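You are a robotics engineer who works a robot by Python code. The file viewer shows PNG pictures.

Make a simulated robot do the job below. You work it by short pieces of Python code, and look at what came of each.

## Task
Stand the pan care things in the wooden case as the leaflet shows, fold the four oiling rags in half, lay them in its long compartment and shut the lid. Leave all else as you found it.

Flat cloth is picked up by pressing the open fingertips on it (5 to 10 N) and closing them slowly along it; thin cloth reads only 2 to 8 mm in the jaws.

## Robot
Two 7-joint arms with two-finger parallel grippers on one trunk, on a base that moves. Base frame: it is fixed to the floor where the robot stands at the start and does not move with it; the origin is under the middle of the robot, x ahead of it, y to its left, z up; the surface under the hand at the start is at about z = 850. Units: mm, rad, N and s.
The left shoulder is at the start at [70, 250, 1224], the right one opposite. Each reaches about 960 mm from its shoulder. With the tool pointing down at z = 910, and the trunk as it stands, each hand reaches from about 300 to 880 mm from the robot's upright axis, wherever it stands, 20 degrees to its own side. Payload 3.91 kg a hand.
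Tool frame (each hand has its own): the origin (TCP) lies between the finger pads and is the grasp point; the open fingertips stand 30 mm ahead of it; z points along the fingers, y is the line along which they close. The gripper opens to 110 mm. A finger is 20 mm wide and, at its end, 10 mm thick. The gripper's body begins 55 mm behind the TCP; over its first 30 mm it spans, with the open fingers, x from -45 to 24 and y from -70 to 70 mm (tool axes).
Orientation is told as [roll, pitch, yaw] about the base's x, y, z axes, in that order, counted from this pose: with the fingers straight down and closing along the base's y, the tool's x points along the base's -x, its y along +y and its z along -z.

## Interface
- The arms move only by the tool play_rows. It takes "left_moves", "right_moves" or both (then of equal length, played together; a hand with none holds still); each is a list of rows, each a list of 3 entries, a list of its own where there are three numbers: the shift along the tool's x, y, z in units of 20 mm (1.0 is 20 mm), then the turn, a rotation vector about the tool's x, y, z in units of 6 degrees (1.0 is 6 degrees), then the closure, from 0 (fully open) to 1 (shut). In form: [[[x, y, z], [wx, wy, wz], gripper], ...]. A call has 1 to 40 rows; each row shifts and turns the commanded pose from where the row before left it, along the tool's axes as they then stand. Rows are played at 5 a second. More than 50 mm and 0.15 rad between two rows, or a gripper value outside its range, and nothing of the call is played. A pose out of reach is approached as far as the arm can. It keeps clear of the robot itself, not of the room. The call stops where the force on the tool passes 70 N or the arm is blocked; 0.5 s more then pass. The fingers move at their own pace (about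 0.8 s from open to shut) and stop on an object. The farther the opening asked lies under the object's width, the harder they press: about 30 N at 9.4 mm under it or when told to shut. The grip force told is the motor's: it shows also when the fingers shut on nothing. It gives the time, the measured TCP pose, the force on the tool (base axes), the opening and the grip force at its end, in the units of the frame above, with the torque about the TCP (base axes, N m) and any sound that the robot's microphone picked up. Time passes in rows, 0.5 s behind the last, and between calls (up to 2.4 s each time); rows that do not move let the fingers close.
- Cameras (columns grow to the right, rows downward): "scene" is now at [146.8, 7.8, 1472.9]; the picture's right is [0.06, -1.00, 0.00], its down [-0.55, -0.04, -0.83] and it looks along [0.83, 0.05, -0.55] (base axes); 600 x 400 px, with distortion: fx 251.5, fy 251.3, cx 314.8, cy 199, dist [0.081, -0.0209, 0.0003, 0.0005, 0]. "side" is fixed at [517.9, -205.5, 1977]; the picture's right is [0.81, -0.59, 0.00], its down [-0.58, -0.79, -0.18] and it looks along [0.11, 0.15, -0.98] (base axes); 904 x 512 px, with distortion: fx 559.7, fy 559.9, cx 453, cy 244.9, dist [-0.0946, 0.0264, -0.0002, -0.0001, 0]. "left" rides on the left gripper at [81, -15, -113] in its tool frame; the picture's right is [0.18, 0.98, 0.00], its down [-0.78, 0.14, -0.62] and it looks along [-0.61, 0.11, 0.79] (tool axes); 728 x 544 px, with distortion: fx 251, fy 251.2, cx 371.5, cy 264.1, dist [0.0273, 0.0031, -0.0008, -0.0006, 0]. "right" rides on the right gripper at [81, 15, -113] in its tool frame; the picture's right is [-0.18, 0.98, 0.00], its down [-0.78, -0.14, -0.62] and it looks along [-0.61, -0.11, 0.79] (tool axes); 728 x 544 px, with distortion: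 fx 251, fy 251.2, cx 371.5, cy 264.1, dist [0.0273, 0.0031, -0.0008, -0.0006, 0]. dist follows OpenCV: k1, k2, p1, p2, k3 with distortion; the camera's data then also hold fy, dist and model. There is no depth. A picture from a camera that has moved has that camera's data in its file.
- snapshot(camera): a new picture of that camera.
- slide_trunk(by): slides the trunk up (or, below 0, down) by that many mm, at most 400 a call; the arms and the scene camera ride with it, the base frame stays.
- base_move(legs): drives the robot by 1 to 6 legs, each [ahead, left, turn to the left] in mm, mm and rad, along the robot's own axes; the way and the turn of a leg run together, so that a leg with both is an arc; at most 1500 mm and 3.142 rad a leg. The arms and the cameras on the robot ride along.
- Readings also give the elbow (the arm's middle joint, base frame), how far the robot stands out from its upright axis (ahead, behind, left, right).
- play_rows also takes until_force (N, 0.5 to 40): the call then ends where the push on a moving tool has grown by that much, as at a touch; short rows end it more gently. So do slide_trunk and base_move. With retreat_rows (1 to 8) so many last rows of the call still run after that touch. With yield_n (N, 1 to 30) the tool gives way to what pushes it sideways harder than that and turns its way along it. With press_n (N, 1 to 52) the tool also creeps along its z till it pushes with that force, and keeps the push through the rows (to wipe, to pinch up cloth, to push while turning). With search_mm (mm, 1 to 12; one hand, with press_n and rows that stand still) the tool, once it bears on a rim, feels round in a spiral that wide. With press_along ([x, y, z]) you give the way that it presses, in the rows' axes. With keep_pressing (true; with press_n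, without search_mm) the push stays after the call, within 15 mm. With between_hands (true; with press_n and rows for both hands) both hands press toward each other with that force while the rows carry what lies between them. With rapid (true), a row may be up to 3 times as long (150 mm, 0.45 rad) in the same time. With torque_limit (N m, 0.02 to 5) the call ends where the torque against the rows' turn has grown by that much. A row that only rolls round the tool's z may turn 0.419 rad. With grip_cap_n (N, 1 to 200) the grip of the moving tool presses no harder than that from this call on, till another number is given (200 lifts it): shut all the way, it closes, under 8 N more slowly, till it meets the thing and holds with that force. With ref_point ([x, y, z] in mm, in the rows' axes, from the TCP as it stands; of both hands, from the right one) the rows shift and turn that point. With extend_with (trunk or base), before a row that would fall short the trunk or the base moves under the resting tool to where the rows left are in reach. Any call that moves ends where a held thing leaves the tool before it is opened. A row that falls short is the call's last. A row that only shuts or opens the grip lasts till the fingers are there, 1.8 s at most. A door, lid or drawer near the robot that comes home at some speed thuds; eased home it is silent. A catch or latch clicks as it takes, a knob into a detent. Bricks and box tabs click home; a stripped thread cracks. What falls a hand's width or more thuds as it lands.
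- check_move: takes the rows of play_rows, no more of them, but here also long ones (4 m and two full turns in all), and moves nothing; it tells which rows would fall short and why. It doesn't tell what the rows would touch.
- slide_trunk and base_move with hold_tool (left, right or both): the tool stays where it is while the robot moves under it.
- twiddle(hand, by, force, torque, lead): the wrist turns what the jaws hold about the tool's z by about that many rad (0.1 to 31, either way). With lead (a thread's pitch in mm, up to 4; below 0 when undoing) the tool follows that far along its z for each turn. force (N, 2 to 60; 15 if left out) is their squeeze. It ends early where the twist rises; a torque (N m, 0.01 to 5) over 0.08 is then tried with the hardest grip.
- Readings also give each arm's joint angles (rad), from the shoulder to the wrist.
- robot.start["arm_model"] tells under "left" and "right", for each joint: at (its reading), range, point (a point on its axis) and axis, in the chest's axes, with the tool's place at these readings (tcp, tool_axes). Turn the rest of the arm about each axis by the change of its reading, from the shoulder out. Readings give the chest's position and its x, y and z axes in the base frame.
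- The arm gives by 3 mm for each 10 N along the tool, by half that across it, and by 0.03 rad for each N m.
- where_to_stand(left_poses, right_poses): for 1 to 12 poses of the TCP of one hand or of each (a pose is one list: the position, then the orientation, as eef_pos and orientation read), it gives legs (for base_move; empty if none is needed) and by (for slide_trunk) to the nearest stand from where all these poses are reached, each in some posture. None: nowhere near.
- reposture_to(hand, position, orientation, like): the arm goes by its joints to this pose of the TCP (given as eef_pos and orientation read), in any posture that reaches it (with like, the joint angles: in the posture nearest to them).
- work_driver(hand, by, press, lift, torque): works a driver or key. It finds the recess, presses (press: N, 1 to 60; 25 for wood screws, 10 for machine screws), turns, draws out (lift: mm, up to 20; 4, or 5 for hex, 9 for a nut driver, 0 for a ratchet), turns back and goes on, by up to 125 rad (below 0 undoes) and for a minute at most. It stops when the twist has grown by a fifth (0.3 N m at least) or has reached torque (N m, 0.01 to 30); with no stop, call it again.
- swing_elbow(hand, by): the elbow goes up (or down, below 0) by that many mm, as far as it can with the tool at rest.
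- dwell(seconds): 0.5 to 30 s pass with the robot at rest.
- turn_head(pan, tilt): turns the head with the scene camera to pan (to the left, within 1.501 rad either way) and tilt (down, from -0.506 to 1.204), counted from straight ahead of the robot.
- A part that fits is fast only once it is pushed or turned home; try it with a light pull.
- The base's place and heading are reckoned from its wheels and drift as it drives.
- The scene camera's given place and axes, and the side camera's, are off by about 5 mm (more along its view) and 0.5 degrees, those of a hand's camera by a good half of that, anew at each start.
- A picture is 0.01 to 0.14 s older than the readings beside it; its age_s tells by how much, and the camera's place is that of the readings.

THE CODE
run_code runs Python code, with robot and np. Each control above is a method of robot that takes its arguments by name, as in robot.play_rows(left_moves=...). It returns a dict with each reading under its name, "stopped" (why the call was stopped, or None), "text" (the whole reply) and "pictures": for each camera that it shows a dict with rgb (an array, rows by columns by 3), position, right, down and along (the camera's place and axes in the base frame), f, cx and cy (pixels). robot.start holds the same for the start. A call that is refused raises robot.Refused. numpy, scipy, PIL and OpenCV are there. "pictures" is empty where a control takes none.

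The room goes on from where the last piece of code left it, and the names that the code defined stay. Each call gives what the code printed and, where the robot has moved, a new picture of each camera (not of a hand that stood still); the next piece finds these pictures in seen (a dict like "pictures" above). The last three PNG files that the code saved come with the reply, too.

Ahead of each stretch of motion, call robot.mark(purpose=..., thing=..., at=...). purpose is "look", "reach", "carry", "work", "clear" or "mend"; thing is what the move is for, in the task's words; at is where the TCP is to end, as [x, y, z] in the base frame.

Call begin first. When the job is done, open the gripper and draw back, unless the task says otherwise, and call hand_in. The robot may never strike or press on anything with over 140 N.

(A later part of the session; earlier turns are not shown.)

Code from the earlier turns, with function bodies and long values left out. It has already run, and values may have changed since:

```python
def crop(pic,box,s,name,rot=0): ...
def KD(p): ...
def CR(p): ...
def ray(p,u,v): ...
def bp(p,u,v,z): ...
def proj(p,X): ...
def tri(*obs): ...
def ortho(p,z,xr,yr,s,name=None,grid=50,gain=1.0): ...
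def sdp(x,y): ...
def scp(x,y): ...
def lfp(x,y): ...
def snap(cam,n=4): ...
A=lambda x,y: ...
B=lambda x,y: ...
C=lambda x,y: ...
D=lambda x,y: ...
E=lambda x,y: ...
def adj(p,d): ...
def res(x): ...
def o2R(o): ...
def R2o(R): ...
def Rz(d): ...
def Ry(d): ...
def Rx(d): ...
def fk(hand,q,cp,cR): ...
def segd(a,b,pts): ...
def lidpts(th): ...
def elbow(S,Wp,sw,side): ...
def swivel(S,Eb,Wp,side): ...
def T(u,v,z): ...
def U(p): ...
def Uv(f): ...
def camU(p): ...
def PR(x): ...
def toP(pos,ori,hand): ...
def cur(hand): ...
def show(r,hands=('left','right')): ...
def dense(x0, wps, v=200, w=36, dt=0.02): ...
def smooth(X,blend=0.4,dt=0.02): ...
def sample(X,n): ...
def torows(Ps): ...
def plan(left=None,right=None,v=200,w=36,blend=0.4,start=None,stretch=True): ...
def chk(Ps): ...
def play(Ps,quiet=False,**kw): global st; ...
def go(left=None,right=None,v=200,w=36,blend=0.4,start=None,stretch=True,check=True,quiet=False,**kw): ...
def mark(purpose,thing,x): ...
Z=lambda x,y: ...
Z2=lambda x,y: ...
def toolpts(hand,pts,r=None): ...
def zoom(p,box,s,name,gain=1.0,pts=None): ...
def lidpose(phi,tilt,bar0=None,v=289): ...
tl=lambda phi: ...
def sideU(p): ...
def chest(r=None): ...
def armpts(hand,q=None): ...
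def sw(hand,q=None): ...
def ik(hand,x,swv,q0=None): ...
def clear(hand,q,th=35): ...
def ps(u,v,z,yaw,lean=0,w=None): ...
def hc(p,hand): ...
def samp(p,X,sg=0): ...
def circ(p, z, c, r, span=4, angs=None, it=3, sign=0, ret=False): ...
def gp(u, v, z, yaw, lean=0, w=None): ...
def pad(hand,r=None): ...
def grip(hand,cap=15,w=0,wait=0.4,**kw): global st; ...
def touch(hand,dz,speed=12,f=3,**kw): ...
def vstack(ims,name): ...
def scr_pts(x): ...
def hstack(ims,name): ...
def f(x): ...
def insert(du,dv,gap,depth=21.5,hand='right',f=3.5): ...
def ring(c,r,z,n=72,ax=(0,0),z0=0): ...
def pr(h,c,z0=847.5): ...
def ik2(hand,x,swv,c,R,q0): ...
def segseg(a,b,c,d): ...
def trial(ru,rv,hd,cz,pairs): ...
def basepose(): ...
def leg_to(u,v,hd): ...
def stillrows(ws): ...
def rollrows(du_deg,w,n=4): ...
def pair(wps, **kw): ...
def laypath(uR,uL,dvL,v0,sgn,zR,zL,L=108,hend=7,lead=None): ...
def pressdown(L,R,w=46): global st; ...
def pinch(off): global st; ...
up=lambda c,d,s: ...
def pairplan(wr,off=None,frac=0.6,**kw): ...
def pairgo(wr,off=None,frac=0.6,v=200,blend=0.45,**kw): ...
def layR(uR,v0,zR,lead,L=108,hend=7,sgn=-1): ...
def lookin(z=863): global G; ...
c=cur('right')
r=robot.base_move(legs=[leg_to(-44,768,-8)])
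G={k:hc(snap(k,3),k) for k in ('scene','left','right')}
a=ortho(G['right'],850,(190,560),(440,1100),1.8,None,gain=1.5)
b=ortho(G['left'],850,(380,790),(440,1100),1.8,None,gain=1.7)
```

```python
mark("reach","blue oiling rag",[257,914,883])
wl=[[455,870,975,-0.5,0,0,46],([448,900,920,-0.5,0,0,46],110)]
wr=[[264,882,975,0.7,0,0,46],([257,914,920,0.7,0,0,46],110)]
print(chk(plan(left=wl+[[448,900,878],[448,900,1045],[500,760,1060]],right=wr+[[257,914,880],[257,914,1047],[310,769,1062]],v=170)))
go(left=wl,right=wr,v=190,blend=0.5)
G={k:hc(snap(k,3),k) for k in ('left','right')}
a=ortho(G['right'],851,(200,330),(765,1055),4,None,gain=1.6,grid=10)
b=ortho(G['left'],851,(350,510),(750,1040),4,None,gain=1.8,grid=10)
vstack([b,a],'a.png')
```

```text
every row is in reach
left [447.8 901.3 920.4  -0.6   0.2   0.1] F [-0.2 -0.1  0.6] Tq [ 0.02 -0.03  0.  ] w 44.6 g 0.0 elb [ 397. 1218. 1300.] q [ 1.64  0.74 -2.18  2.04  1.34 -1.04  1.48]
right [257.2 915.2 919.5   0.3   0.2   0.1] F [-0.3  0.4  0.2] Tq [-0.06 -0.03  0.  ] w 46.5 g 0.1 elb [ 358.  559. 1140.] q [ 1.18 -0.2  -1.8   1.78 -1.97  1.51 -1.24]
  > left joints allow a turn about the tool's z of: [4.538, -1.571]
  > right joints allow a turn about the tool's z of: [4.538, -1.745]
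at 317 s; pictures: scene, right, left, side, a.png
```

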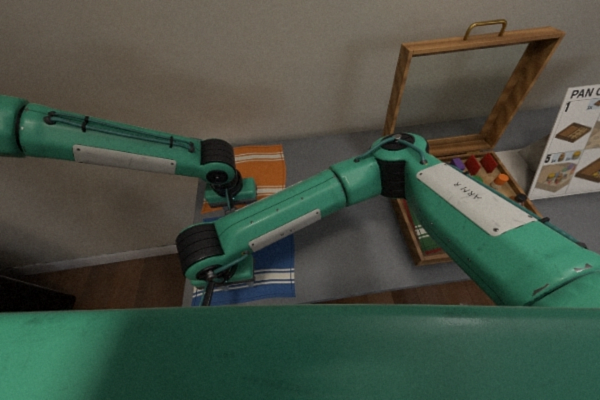

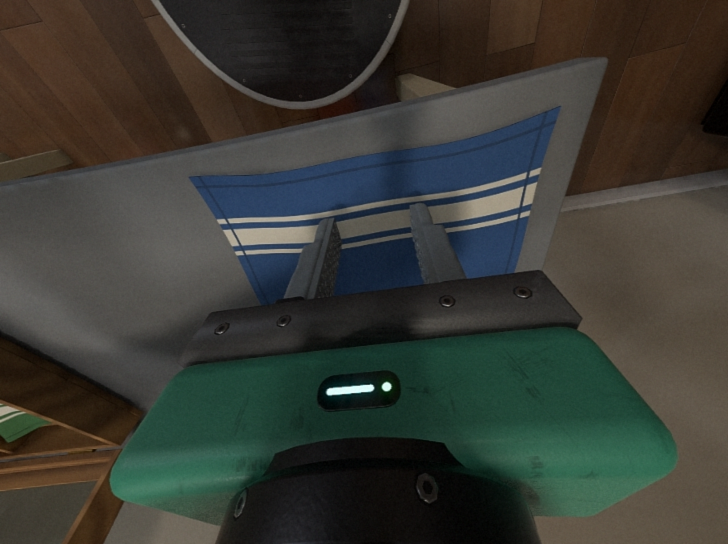

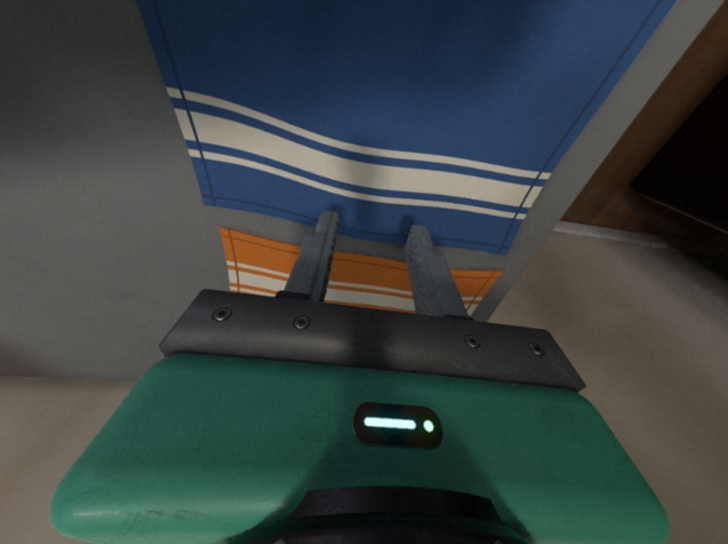

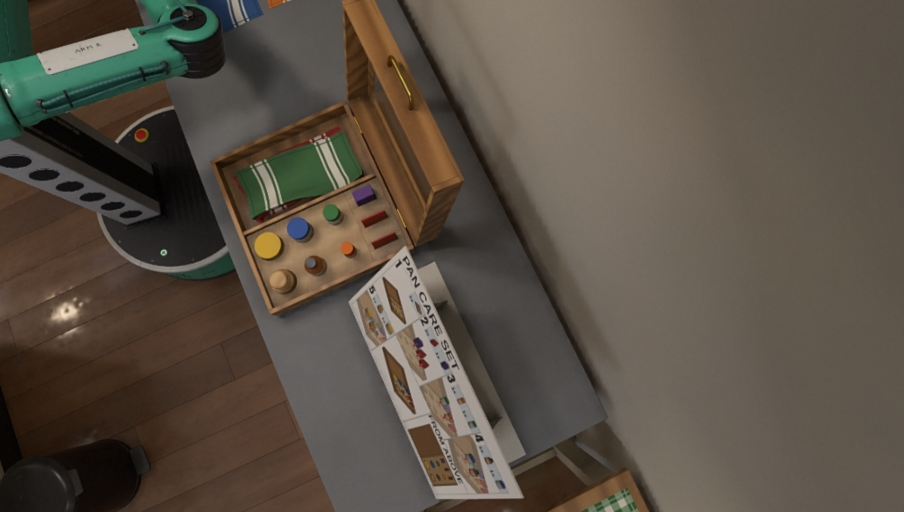

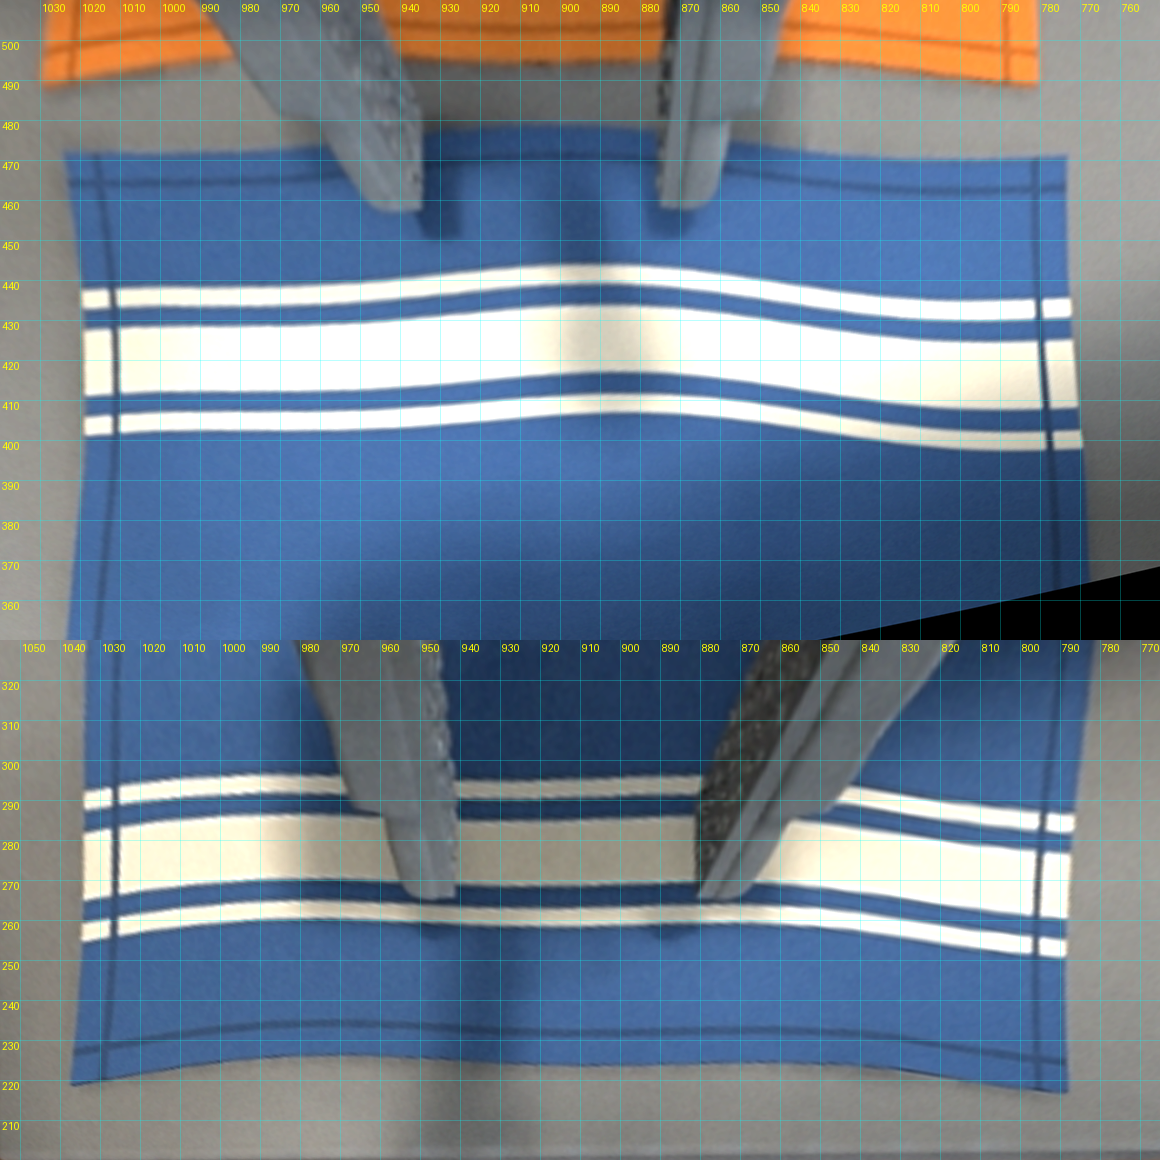

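```python
off=pressdown([447,900,885,-0.55,0,0],[256,915.5,887,0.8,0,0])
mark("work","blue oiling rag",[256,915,1040])
pinch(off)
G={k:hc(snap(k,2),k) for k in ('left','right')}
a=ortho(G['right'],851,(200,330),(765,1055),4,None,gain=1.6,grid=10)
b=ortho(G['left'],851,(350,500),(750,1040),4,None,gain=1.8,grid=10)
vstack([b,a],'a.png')
```

```text
left [447.1 899.9 880.4  -0.6  -0.3   0.1] F [-1.2  1.4  6.3] Tq [ 0.07 -0.04  0.  ] w 44.5 g 0.0 elb [ 401. 1212. 1270.] q [ 1.54  0.72 -2.17  1.99  1.26 -1.01  1.5 ]
right [255.8 915.9 883.4   0.9  -0.2   0. ] F [ 0.7 -1.   8.7] Tq [-0.13  0.05  0.01] w 45.0 g 0.0 elb [ 350.  558. 1122.] q [ 1.14 -0.2  -1.86  1.74 -2.04  1.45 -1.25]
  > left_mean force: [-0.51, 1.21, 5.24]
  > right_mean force: [0.56, -0.52, 5.64]
  > left joints allow a turn about the tool's z of: [4.538, -1.571]
  > right joints allow a turn about the tool's z of: [3.316, -1.92]
left F [-0.9  1.6  5.9] load offset mm 0.4
right F [ 0.5 -1.2  8.7] load offset mm -6.8
left [446.7 900.1 880.4  -0.8  -0.2  -0.1] F [-1.7  0.1  8.1] Tq [ 0.02 -0.02 -0.03] w 2.3 g 29.8 elb [ 399. 1213. 1269.] q [ 1.54  0.73 -2.16  1.99  1.26 -1.01  1.5 ]
right [256.2 915.5 883.5   1.   -0.1  -0.3] F [ 2.  -1.6  6.9] Tq [-0.1  -0.06  0.  ] w 2.3 g 20.0 elb [ 350.  557. 1122.] q [ 1.14 -0.2  -1.86  1.74 -2.04  1.45 -1.25]
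  > left_mean force: [-1.23, 0.89, 7.48]
  > right_mean force: [0.75, -1.54, 7.39]
  > left joints allow a turn about the tool's z of: [4.538, -1.571]
  > right joints allow a turn about the tool's z of: [3.316, -1.92]
at 324 s; pictures: scene, right, left, side, a.png
```

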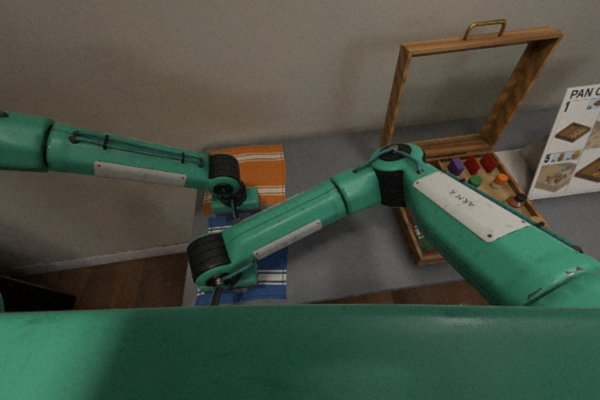

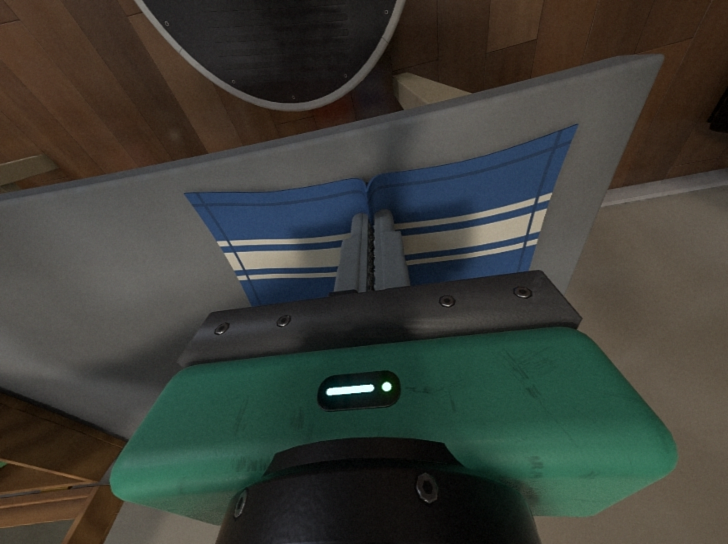

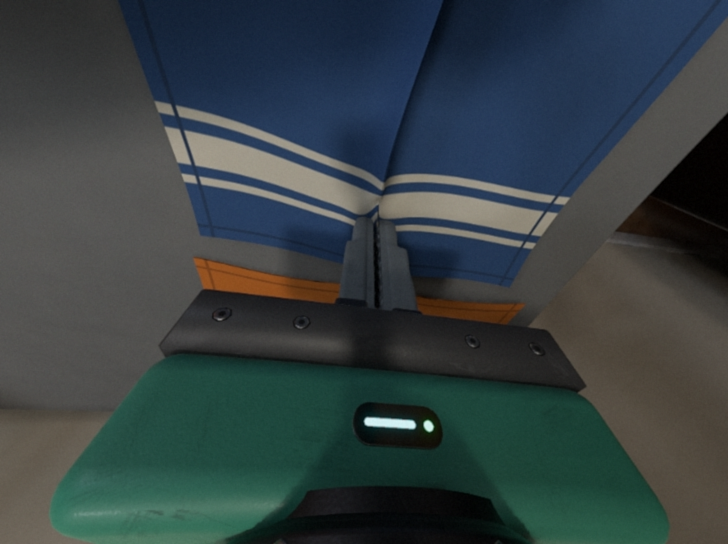

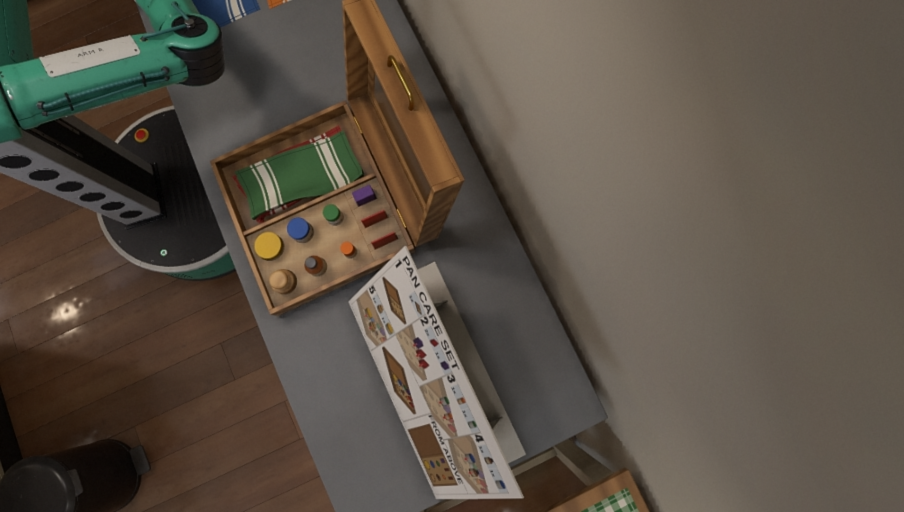

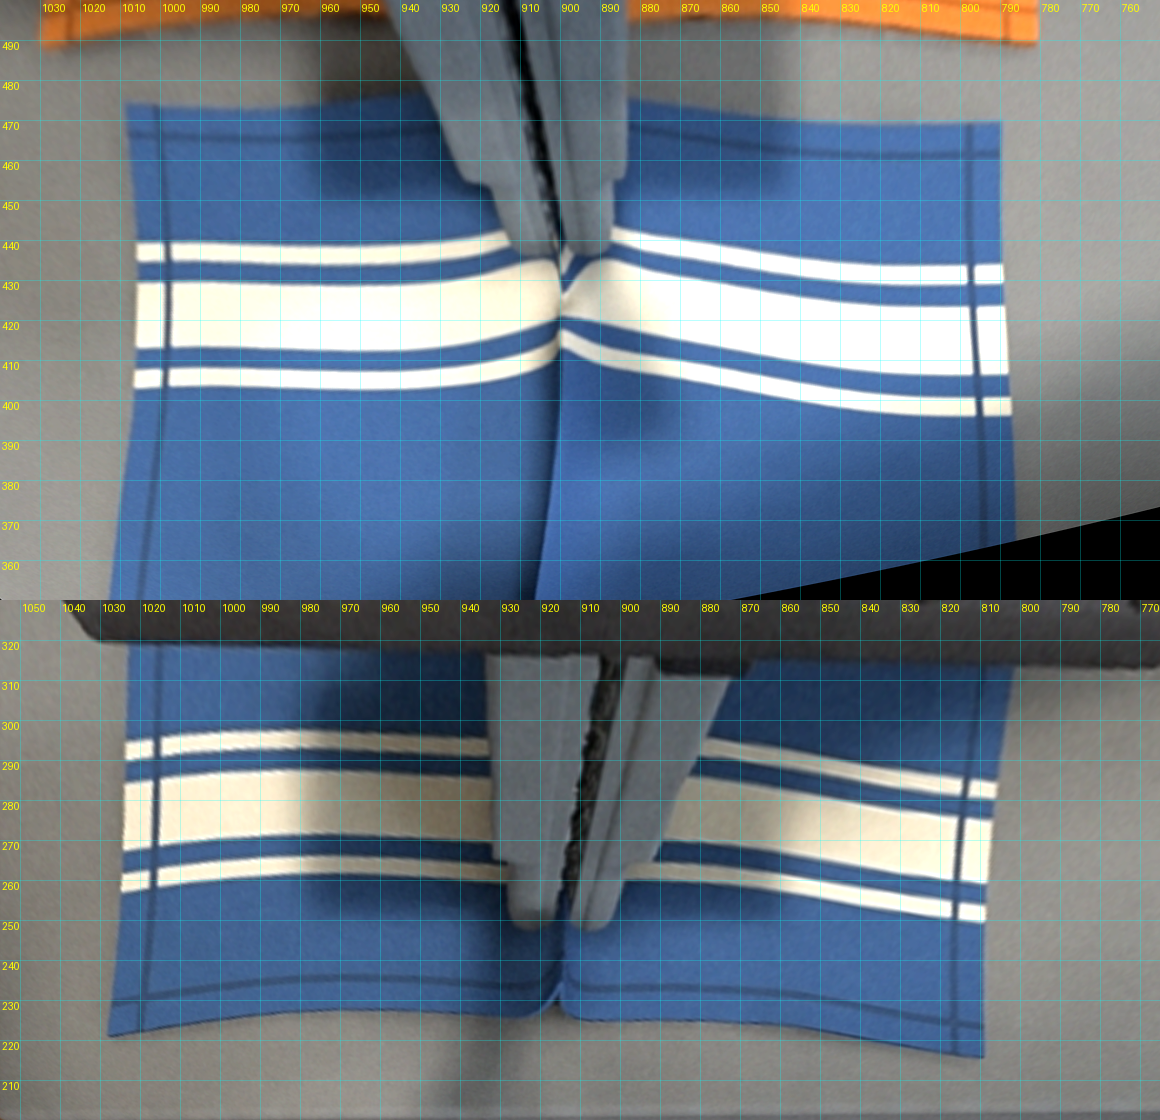

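```python
cr=cur('right')
r=pairgo([up(cr,[0,0,30],60),up(cr,[0,0,125],110),([300,860,1060],130),([312,725,1066],140)],off=[189,-9,-2.7],frac=1.0)
G={k:hc(snap(k,2),k) for k in ('left','right')}
hstack([zoom(G['left'],(220,0,520,320),2.2,None,1.6),zoom(G['right'],(220,0,520,320),2.2,None,1.4)],'a.png')
```

```text
left [ 500.5  715.  1060.    -0.7    0.    -0.1] F [-1.7 -0.2  0.2] Tq [ 0.05  0.03 -0.01] w 2.3 g 30.0 elb [ 447. 1070. 1357.] q [ 1.77  0.35 -1.91  1.76  1.71 -1.26  1.49]
right [ 311.8  724.6 1063.7    1.    -0.3   -0.2] F [ 1.4  0.6 -0.2] Tq [-0.09 -0.06  0.01] w 2.3 g 19.8 elb [ 353.  356. 1215.] q [ 1.38  0.3  -1.5   2.21 -1.73  1.67 -1.38]
  > left joints allow a turn about the tool's z of: [4.363, -1.571]
  > right joints allow a turn about the tool's z of: [4.363, -1.571]
at 329 s; pictures: scene, right, left, side, a.png
```

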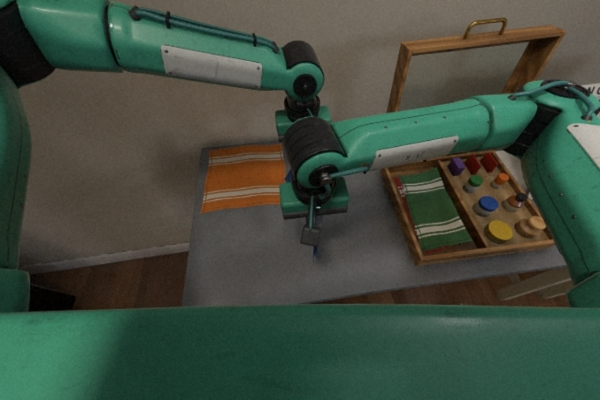

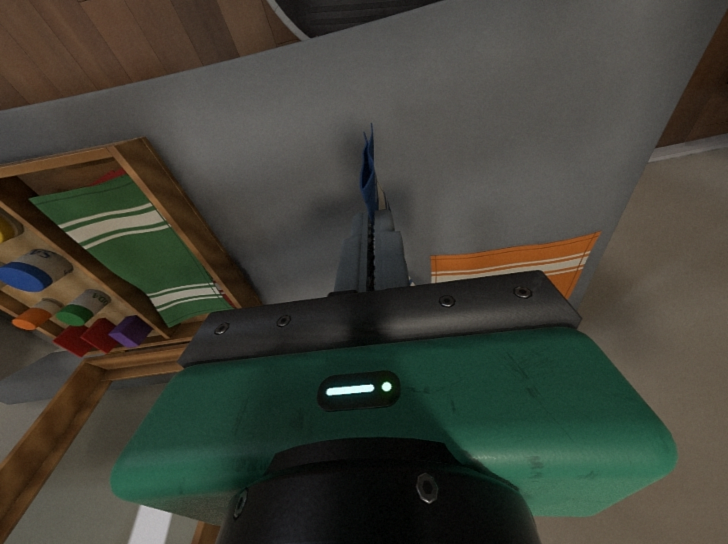

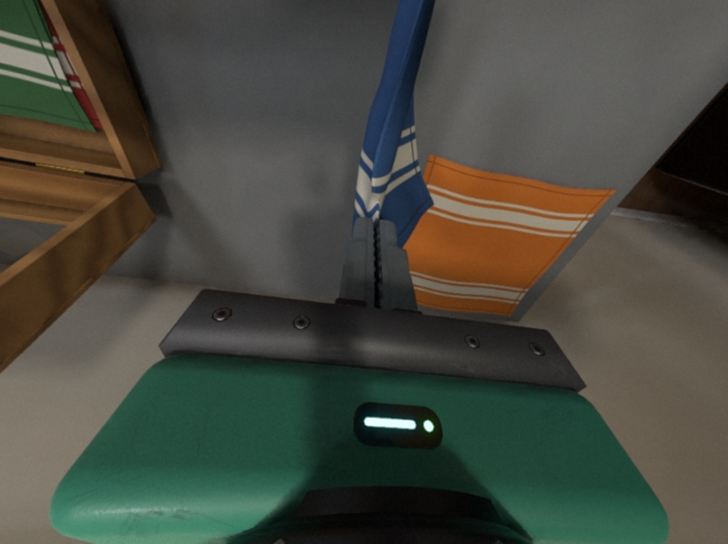

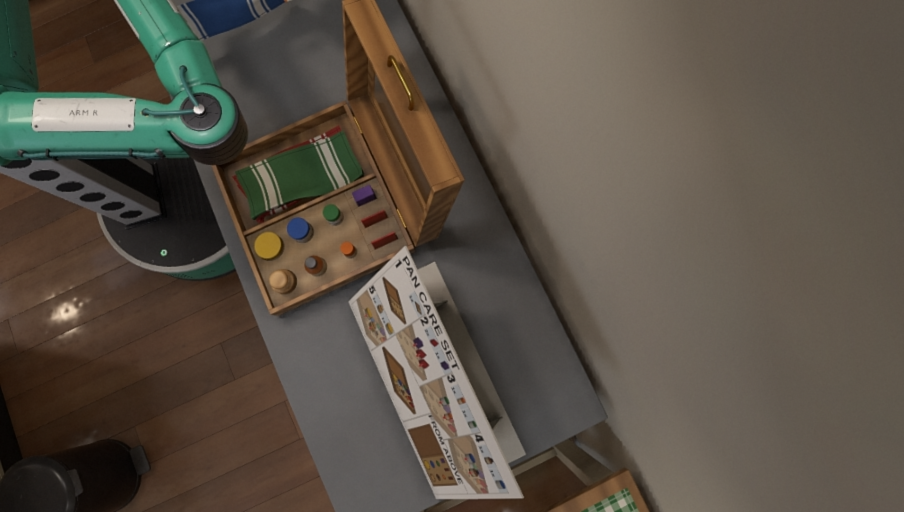

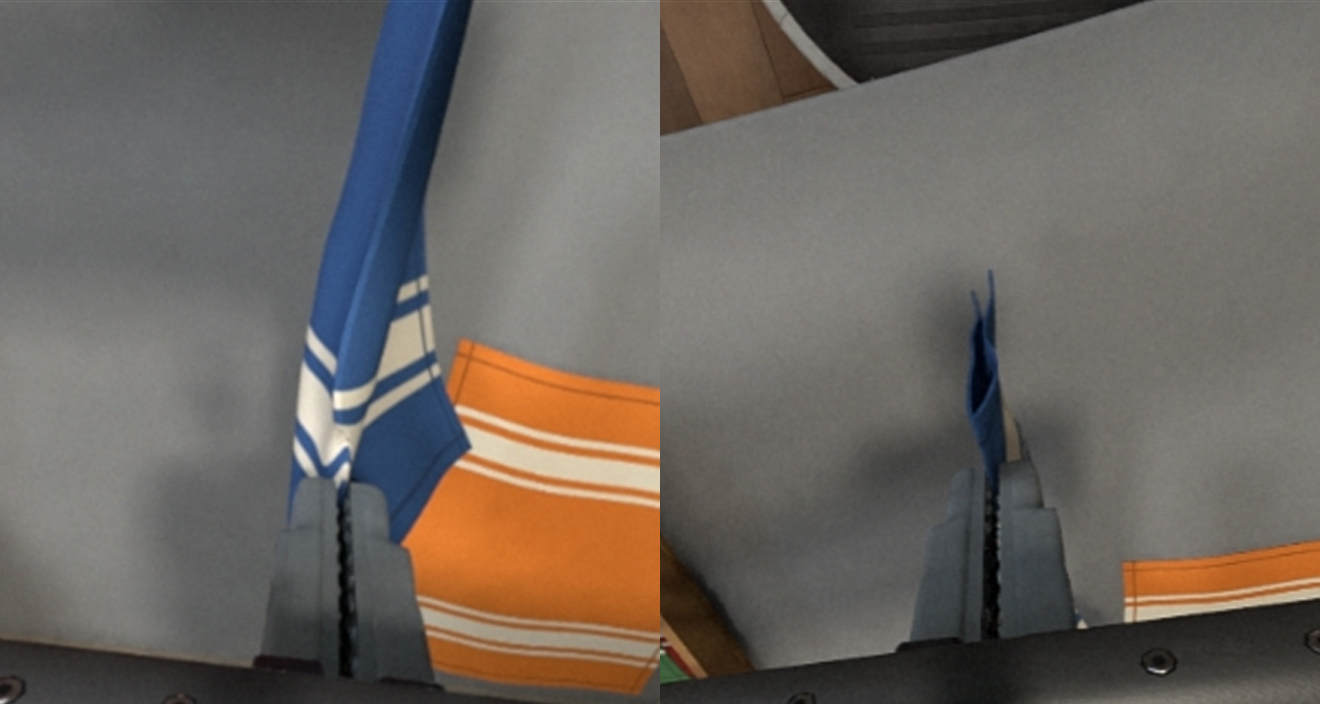

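```python
mark("carry","blue oiling rag",[313,341,908])
r=robot.base_move(legs=[leg_to(-44,580,-8)]); st=r; show(r); print(basepose())
G={k:hc(snap(k,4),k) for k in ('left','right','scene')}; SD=snap('side',4)
hstack([zoom(G['left'],(280,60,480,300),3.5,None,1.8),zoom(SD,(190,10,370,170),4,None,1.8)],'a.png')
a=ortho(G['right'],893.5,(240,420),(270,500),3.5,None,gain=1.6,grid=10)
b=ortho(G['left'],893.5,(410,580),(270,500),3.5,None,gain=2.0,grid=10)
vstack([b,a],'b.png')
```

```text
left [ 503.5  522.2 1059.8   -0.7   -0.     0.1] F [-2.  -0.4  0.4] Tq [ 0.04 -0.01 -0.01] w 2.3 g 30.3 elb [ 450.  879. 1357.] q [ 1.77  0.35 -1.91  1.75  1.71 -1.26  1.49]
right [ 314.7  531.3 1063.3    1.1   -0.3   -0.1] F [ 1.6  0.3 -0.2] Tq [-0.06 -0.03  0.  ] w 2.3 g 20.5 elb [ 357.  165. 1215.] q [ 1.38  0.3  -1.5   2.21 -1.73  1.67 -1.38]
[-42.295 573.735  -7.73 ]
at 332 s; pictures: scene, right, left, side, a.png, b.png
```

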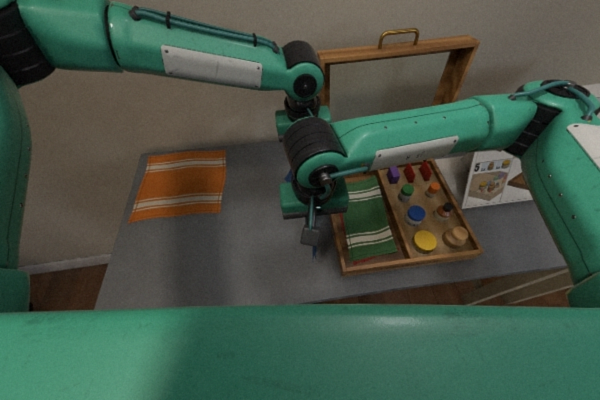

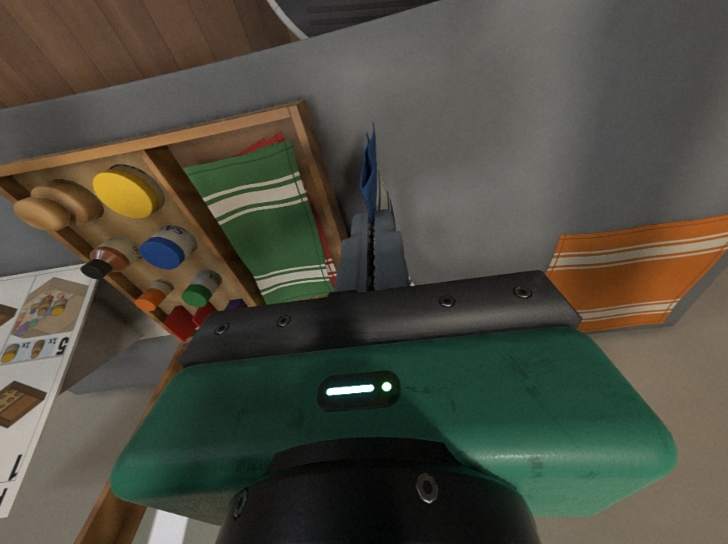

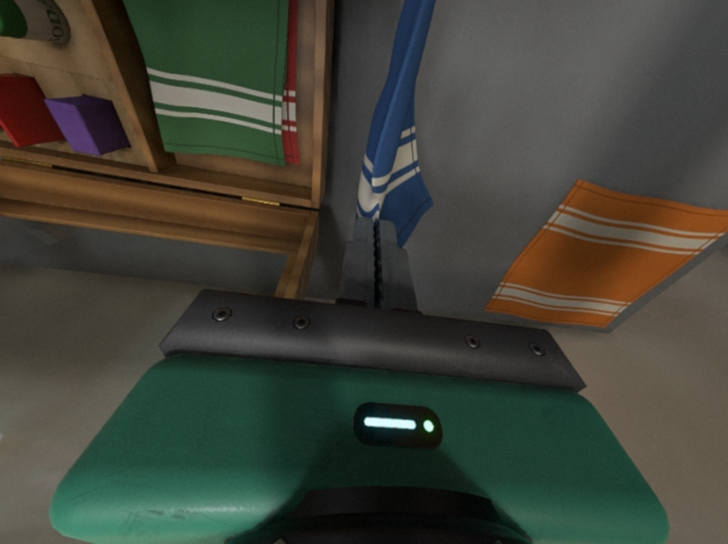

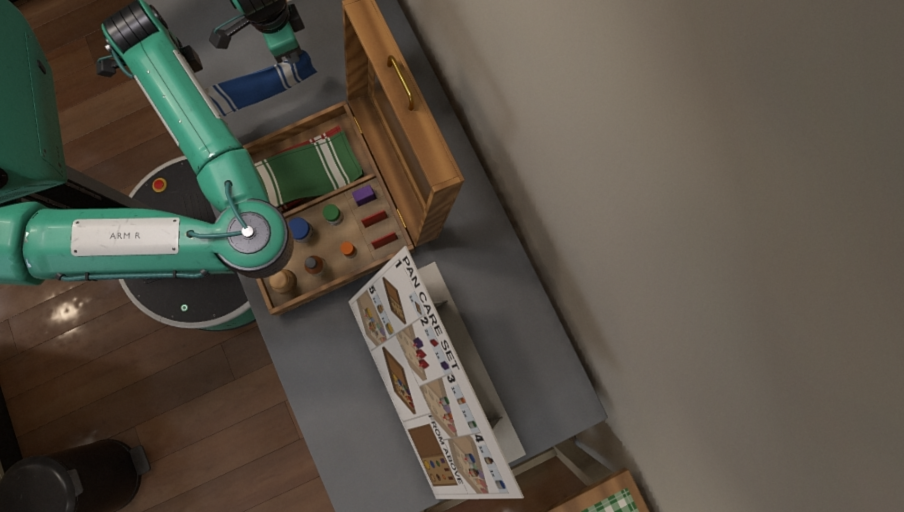

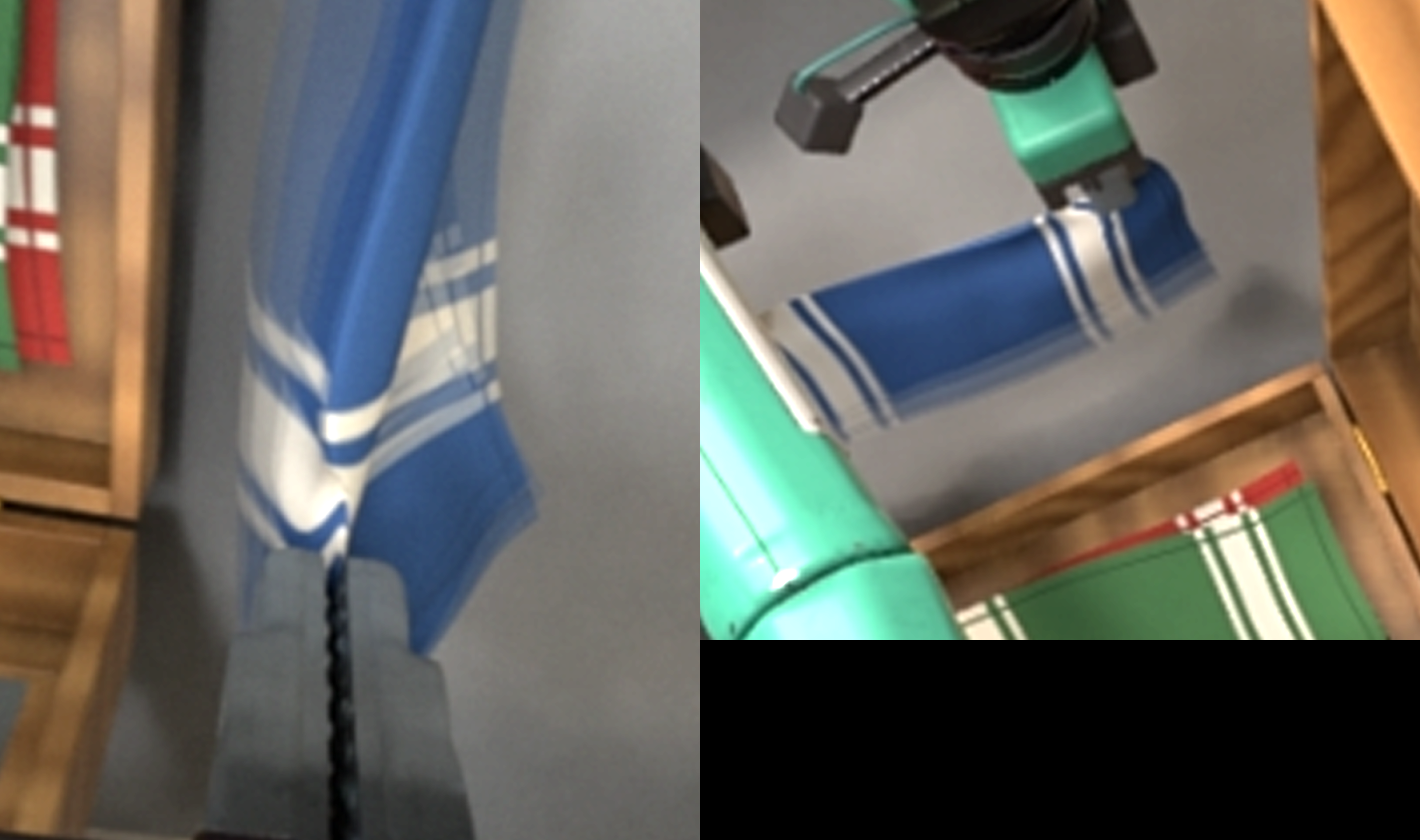

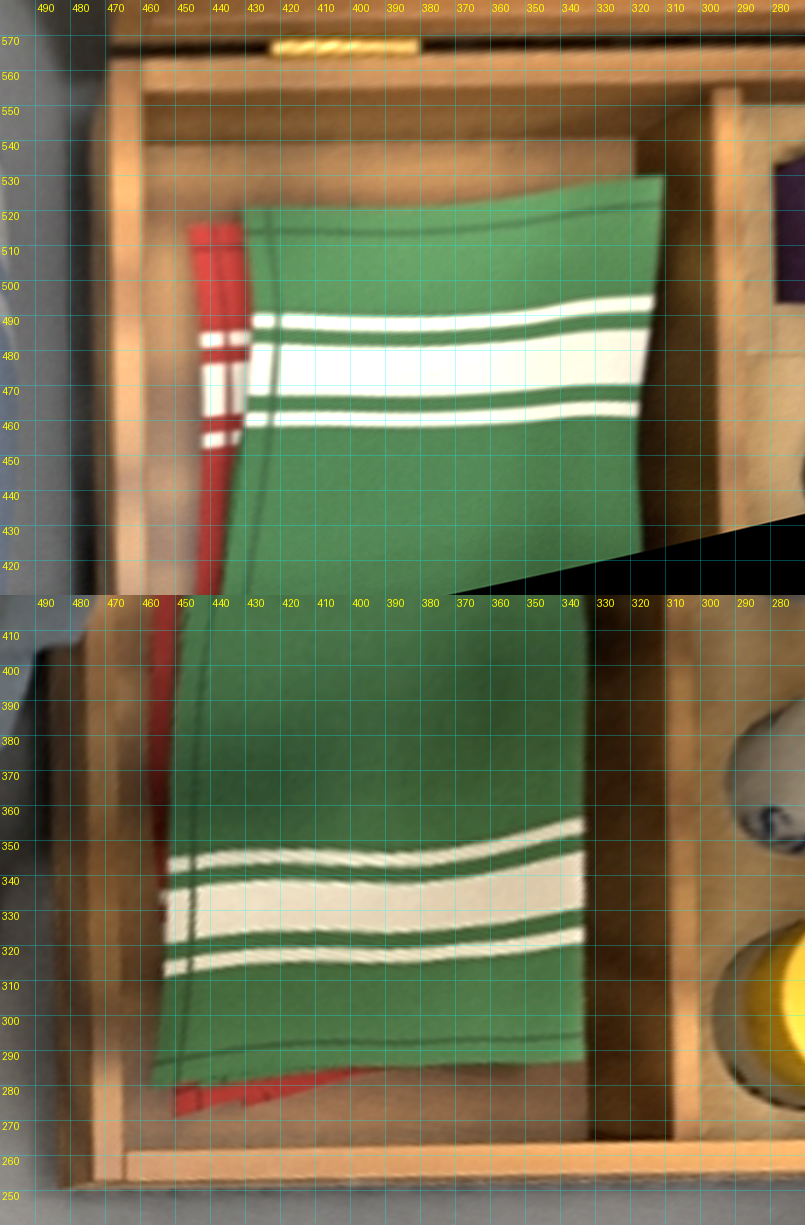

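```python
H=snap('left',1); zoom(H,(280,60,480,300),3,'b.png',1.8)
r=pairgo(layR(315,449,900.5,[((456,160),100)],L=110,hend=12),off=[188.5,-6.5,-2.2],frac=0.3,blend=0.4)
lookin(868)
```

```text
left [503.6 342.4 909.9  -0.7   0.1   0.2] F [-2.4 -0.2  0.6] Tq [ 0.04  0.02 -0.01] w 2.3 g 29.5 elb [ 437.  684. 1243.] q [ 1.48 -0.14 -1.97  1.16  1.64 -1.16  1.45]
right [315.8 347.9 912.8   1.   -0.5   0. ] F [1.8 0.4 0.2] Tq [-0.06 -0.08  0.  ] w 2.3 g 20.1 elb [ 207.   -3. 1171.] q [ 1.15  0.85 -1.7   2.26 -2.08  1.4  -1.81]
  > left joints allow a turn about the tool's z of: [4.363, -1.571]
  > right joints allow a turn about the tool's z of: [5.236, -1.222]
at 338 s; pictures: scene, right, left, side, b.png, a.png
```

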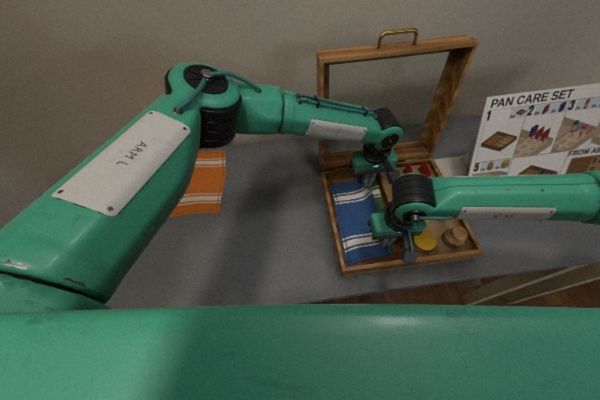

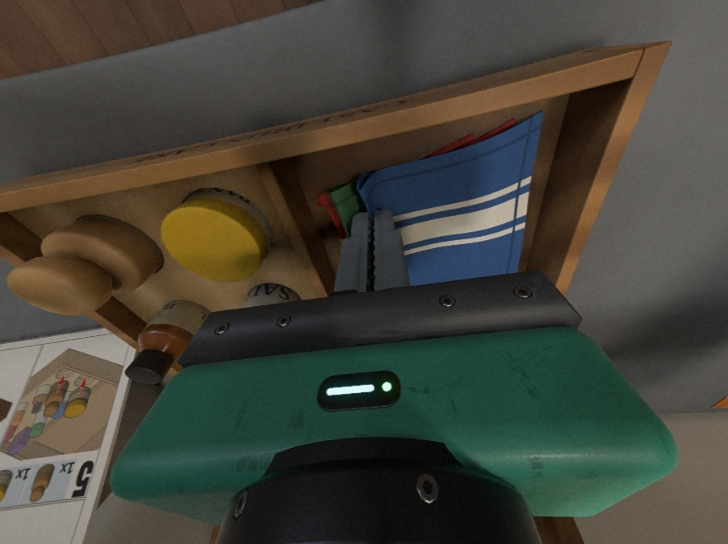

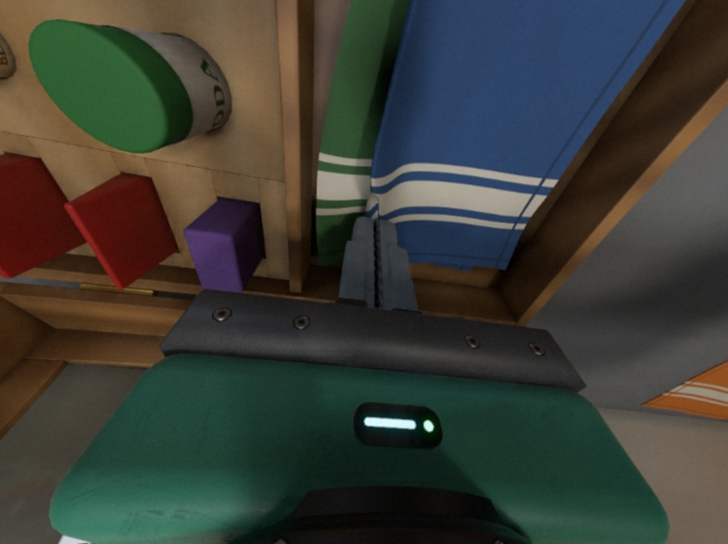

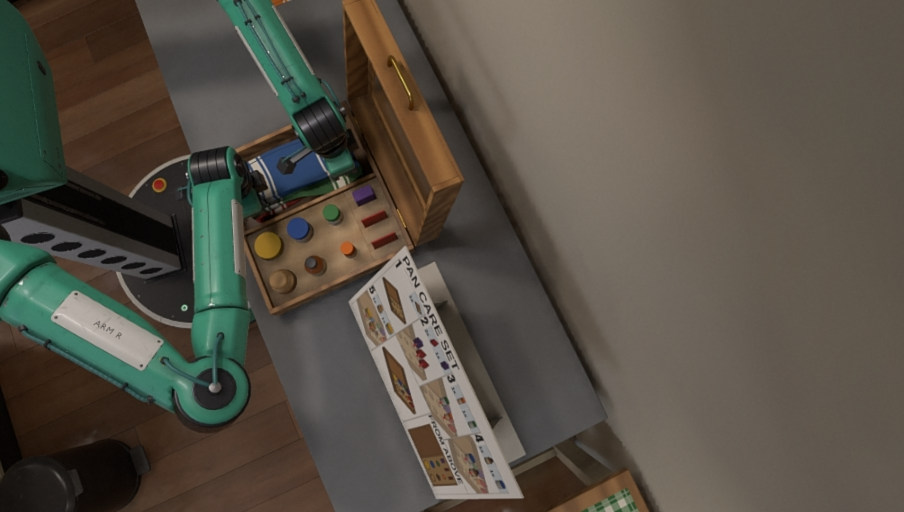

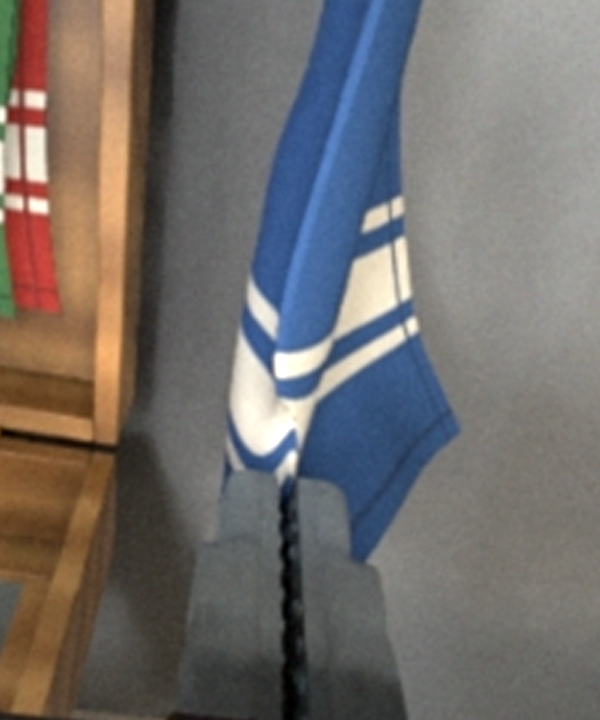

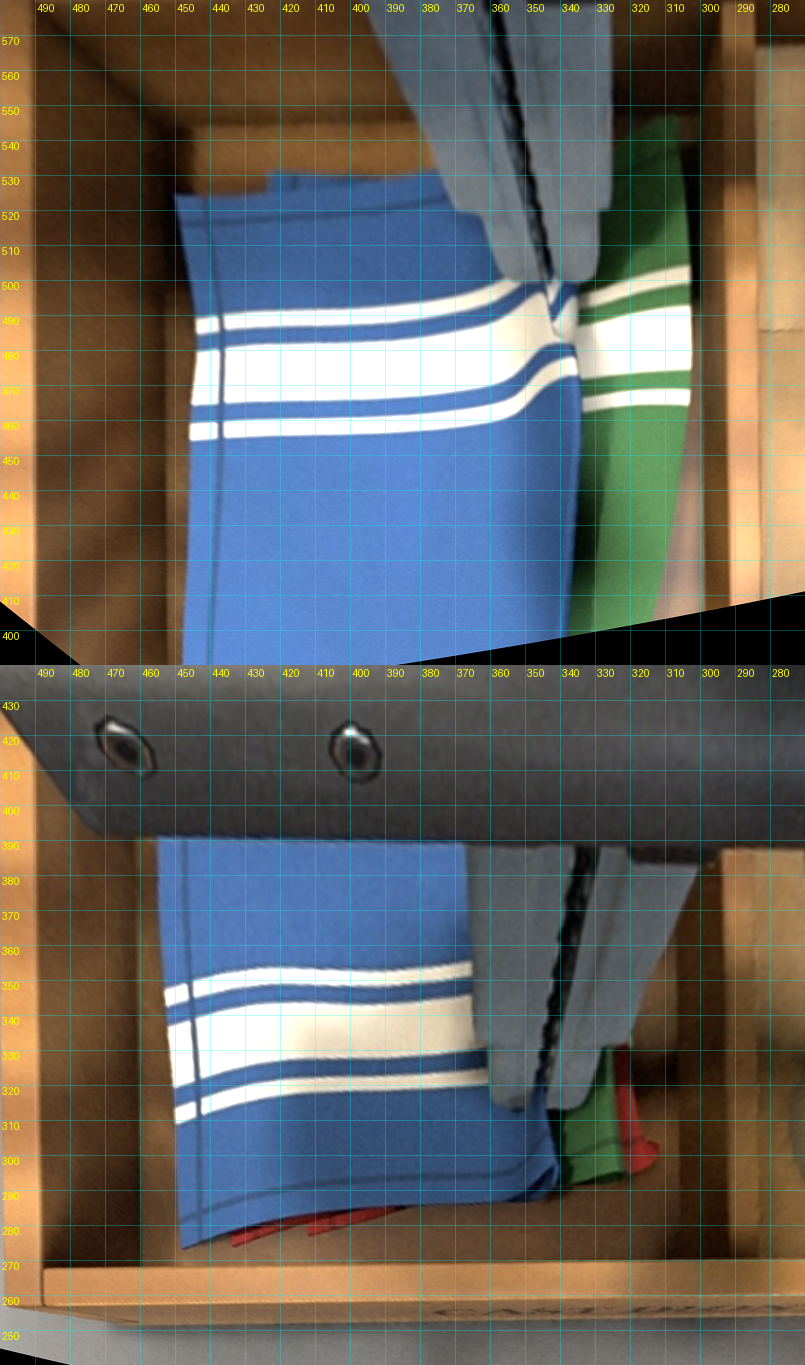

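```python
c=cur('right')
pairgo([([c[0],c[1]-12,c[2]+5],30)],off=[188,-9,-2.2],frac=1.0,blend=0.2)
lookin(868)
```

```text
left [503.7 326.8 916.3  -0.7   0.1   0.2] F [-2.3 -0.   0.6] Tq [0.01 0.03 0.  ] w 2.3 g 29.3 elb [ 433.  670. 1242.] q [ 1.47 -0.18 -1.96  1.11  1.65 -1.18  1.44]
right [315.9 336.4 917.6   0.9  -0.5   0. ] F [ 1.9  0.1 -0.1] Tq [-0.02 -0.07  0.  ] w 2.3 g 19.1 elb [ 198.  -11. 1178.] q [ 1.16  0.88 -1.69  2.27 -2.07  1.4  -1.83]
  > left joints allow a turn about the tool's z of: [4.363, -1.571]
  > right joints allow a turn about the tool's z of: [5.236, -1.222]
at 339 s; pictures: scene, right, left, side, a.png
```

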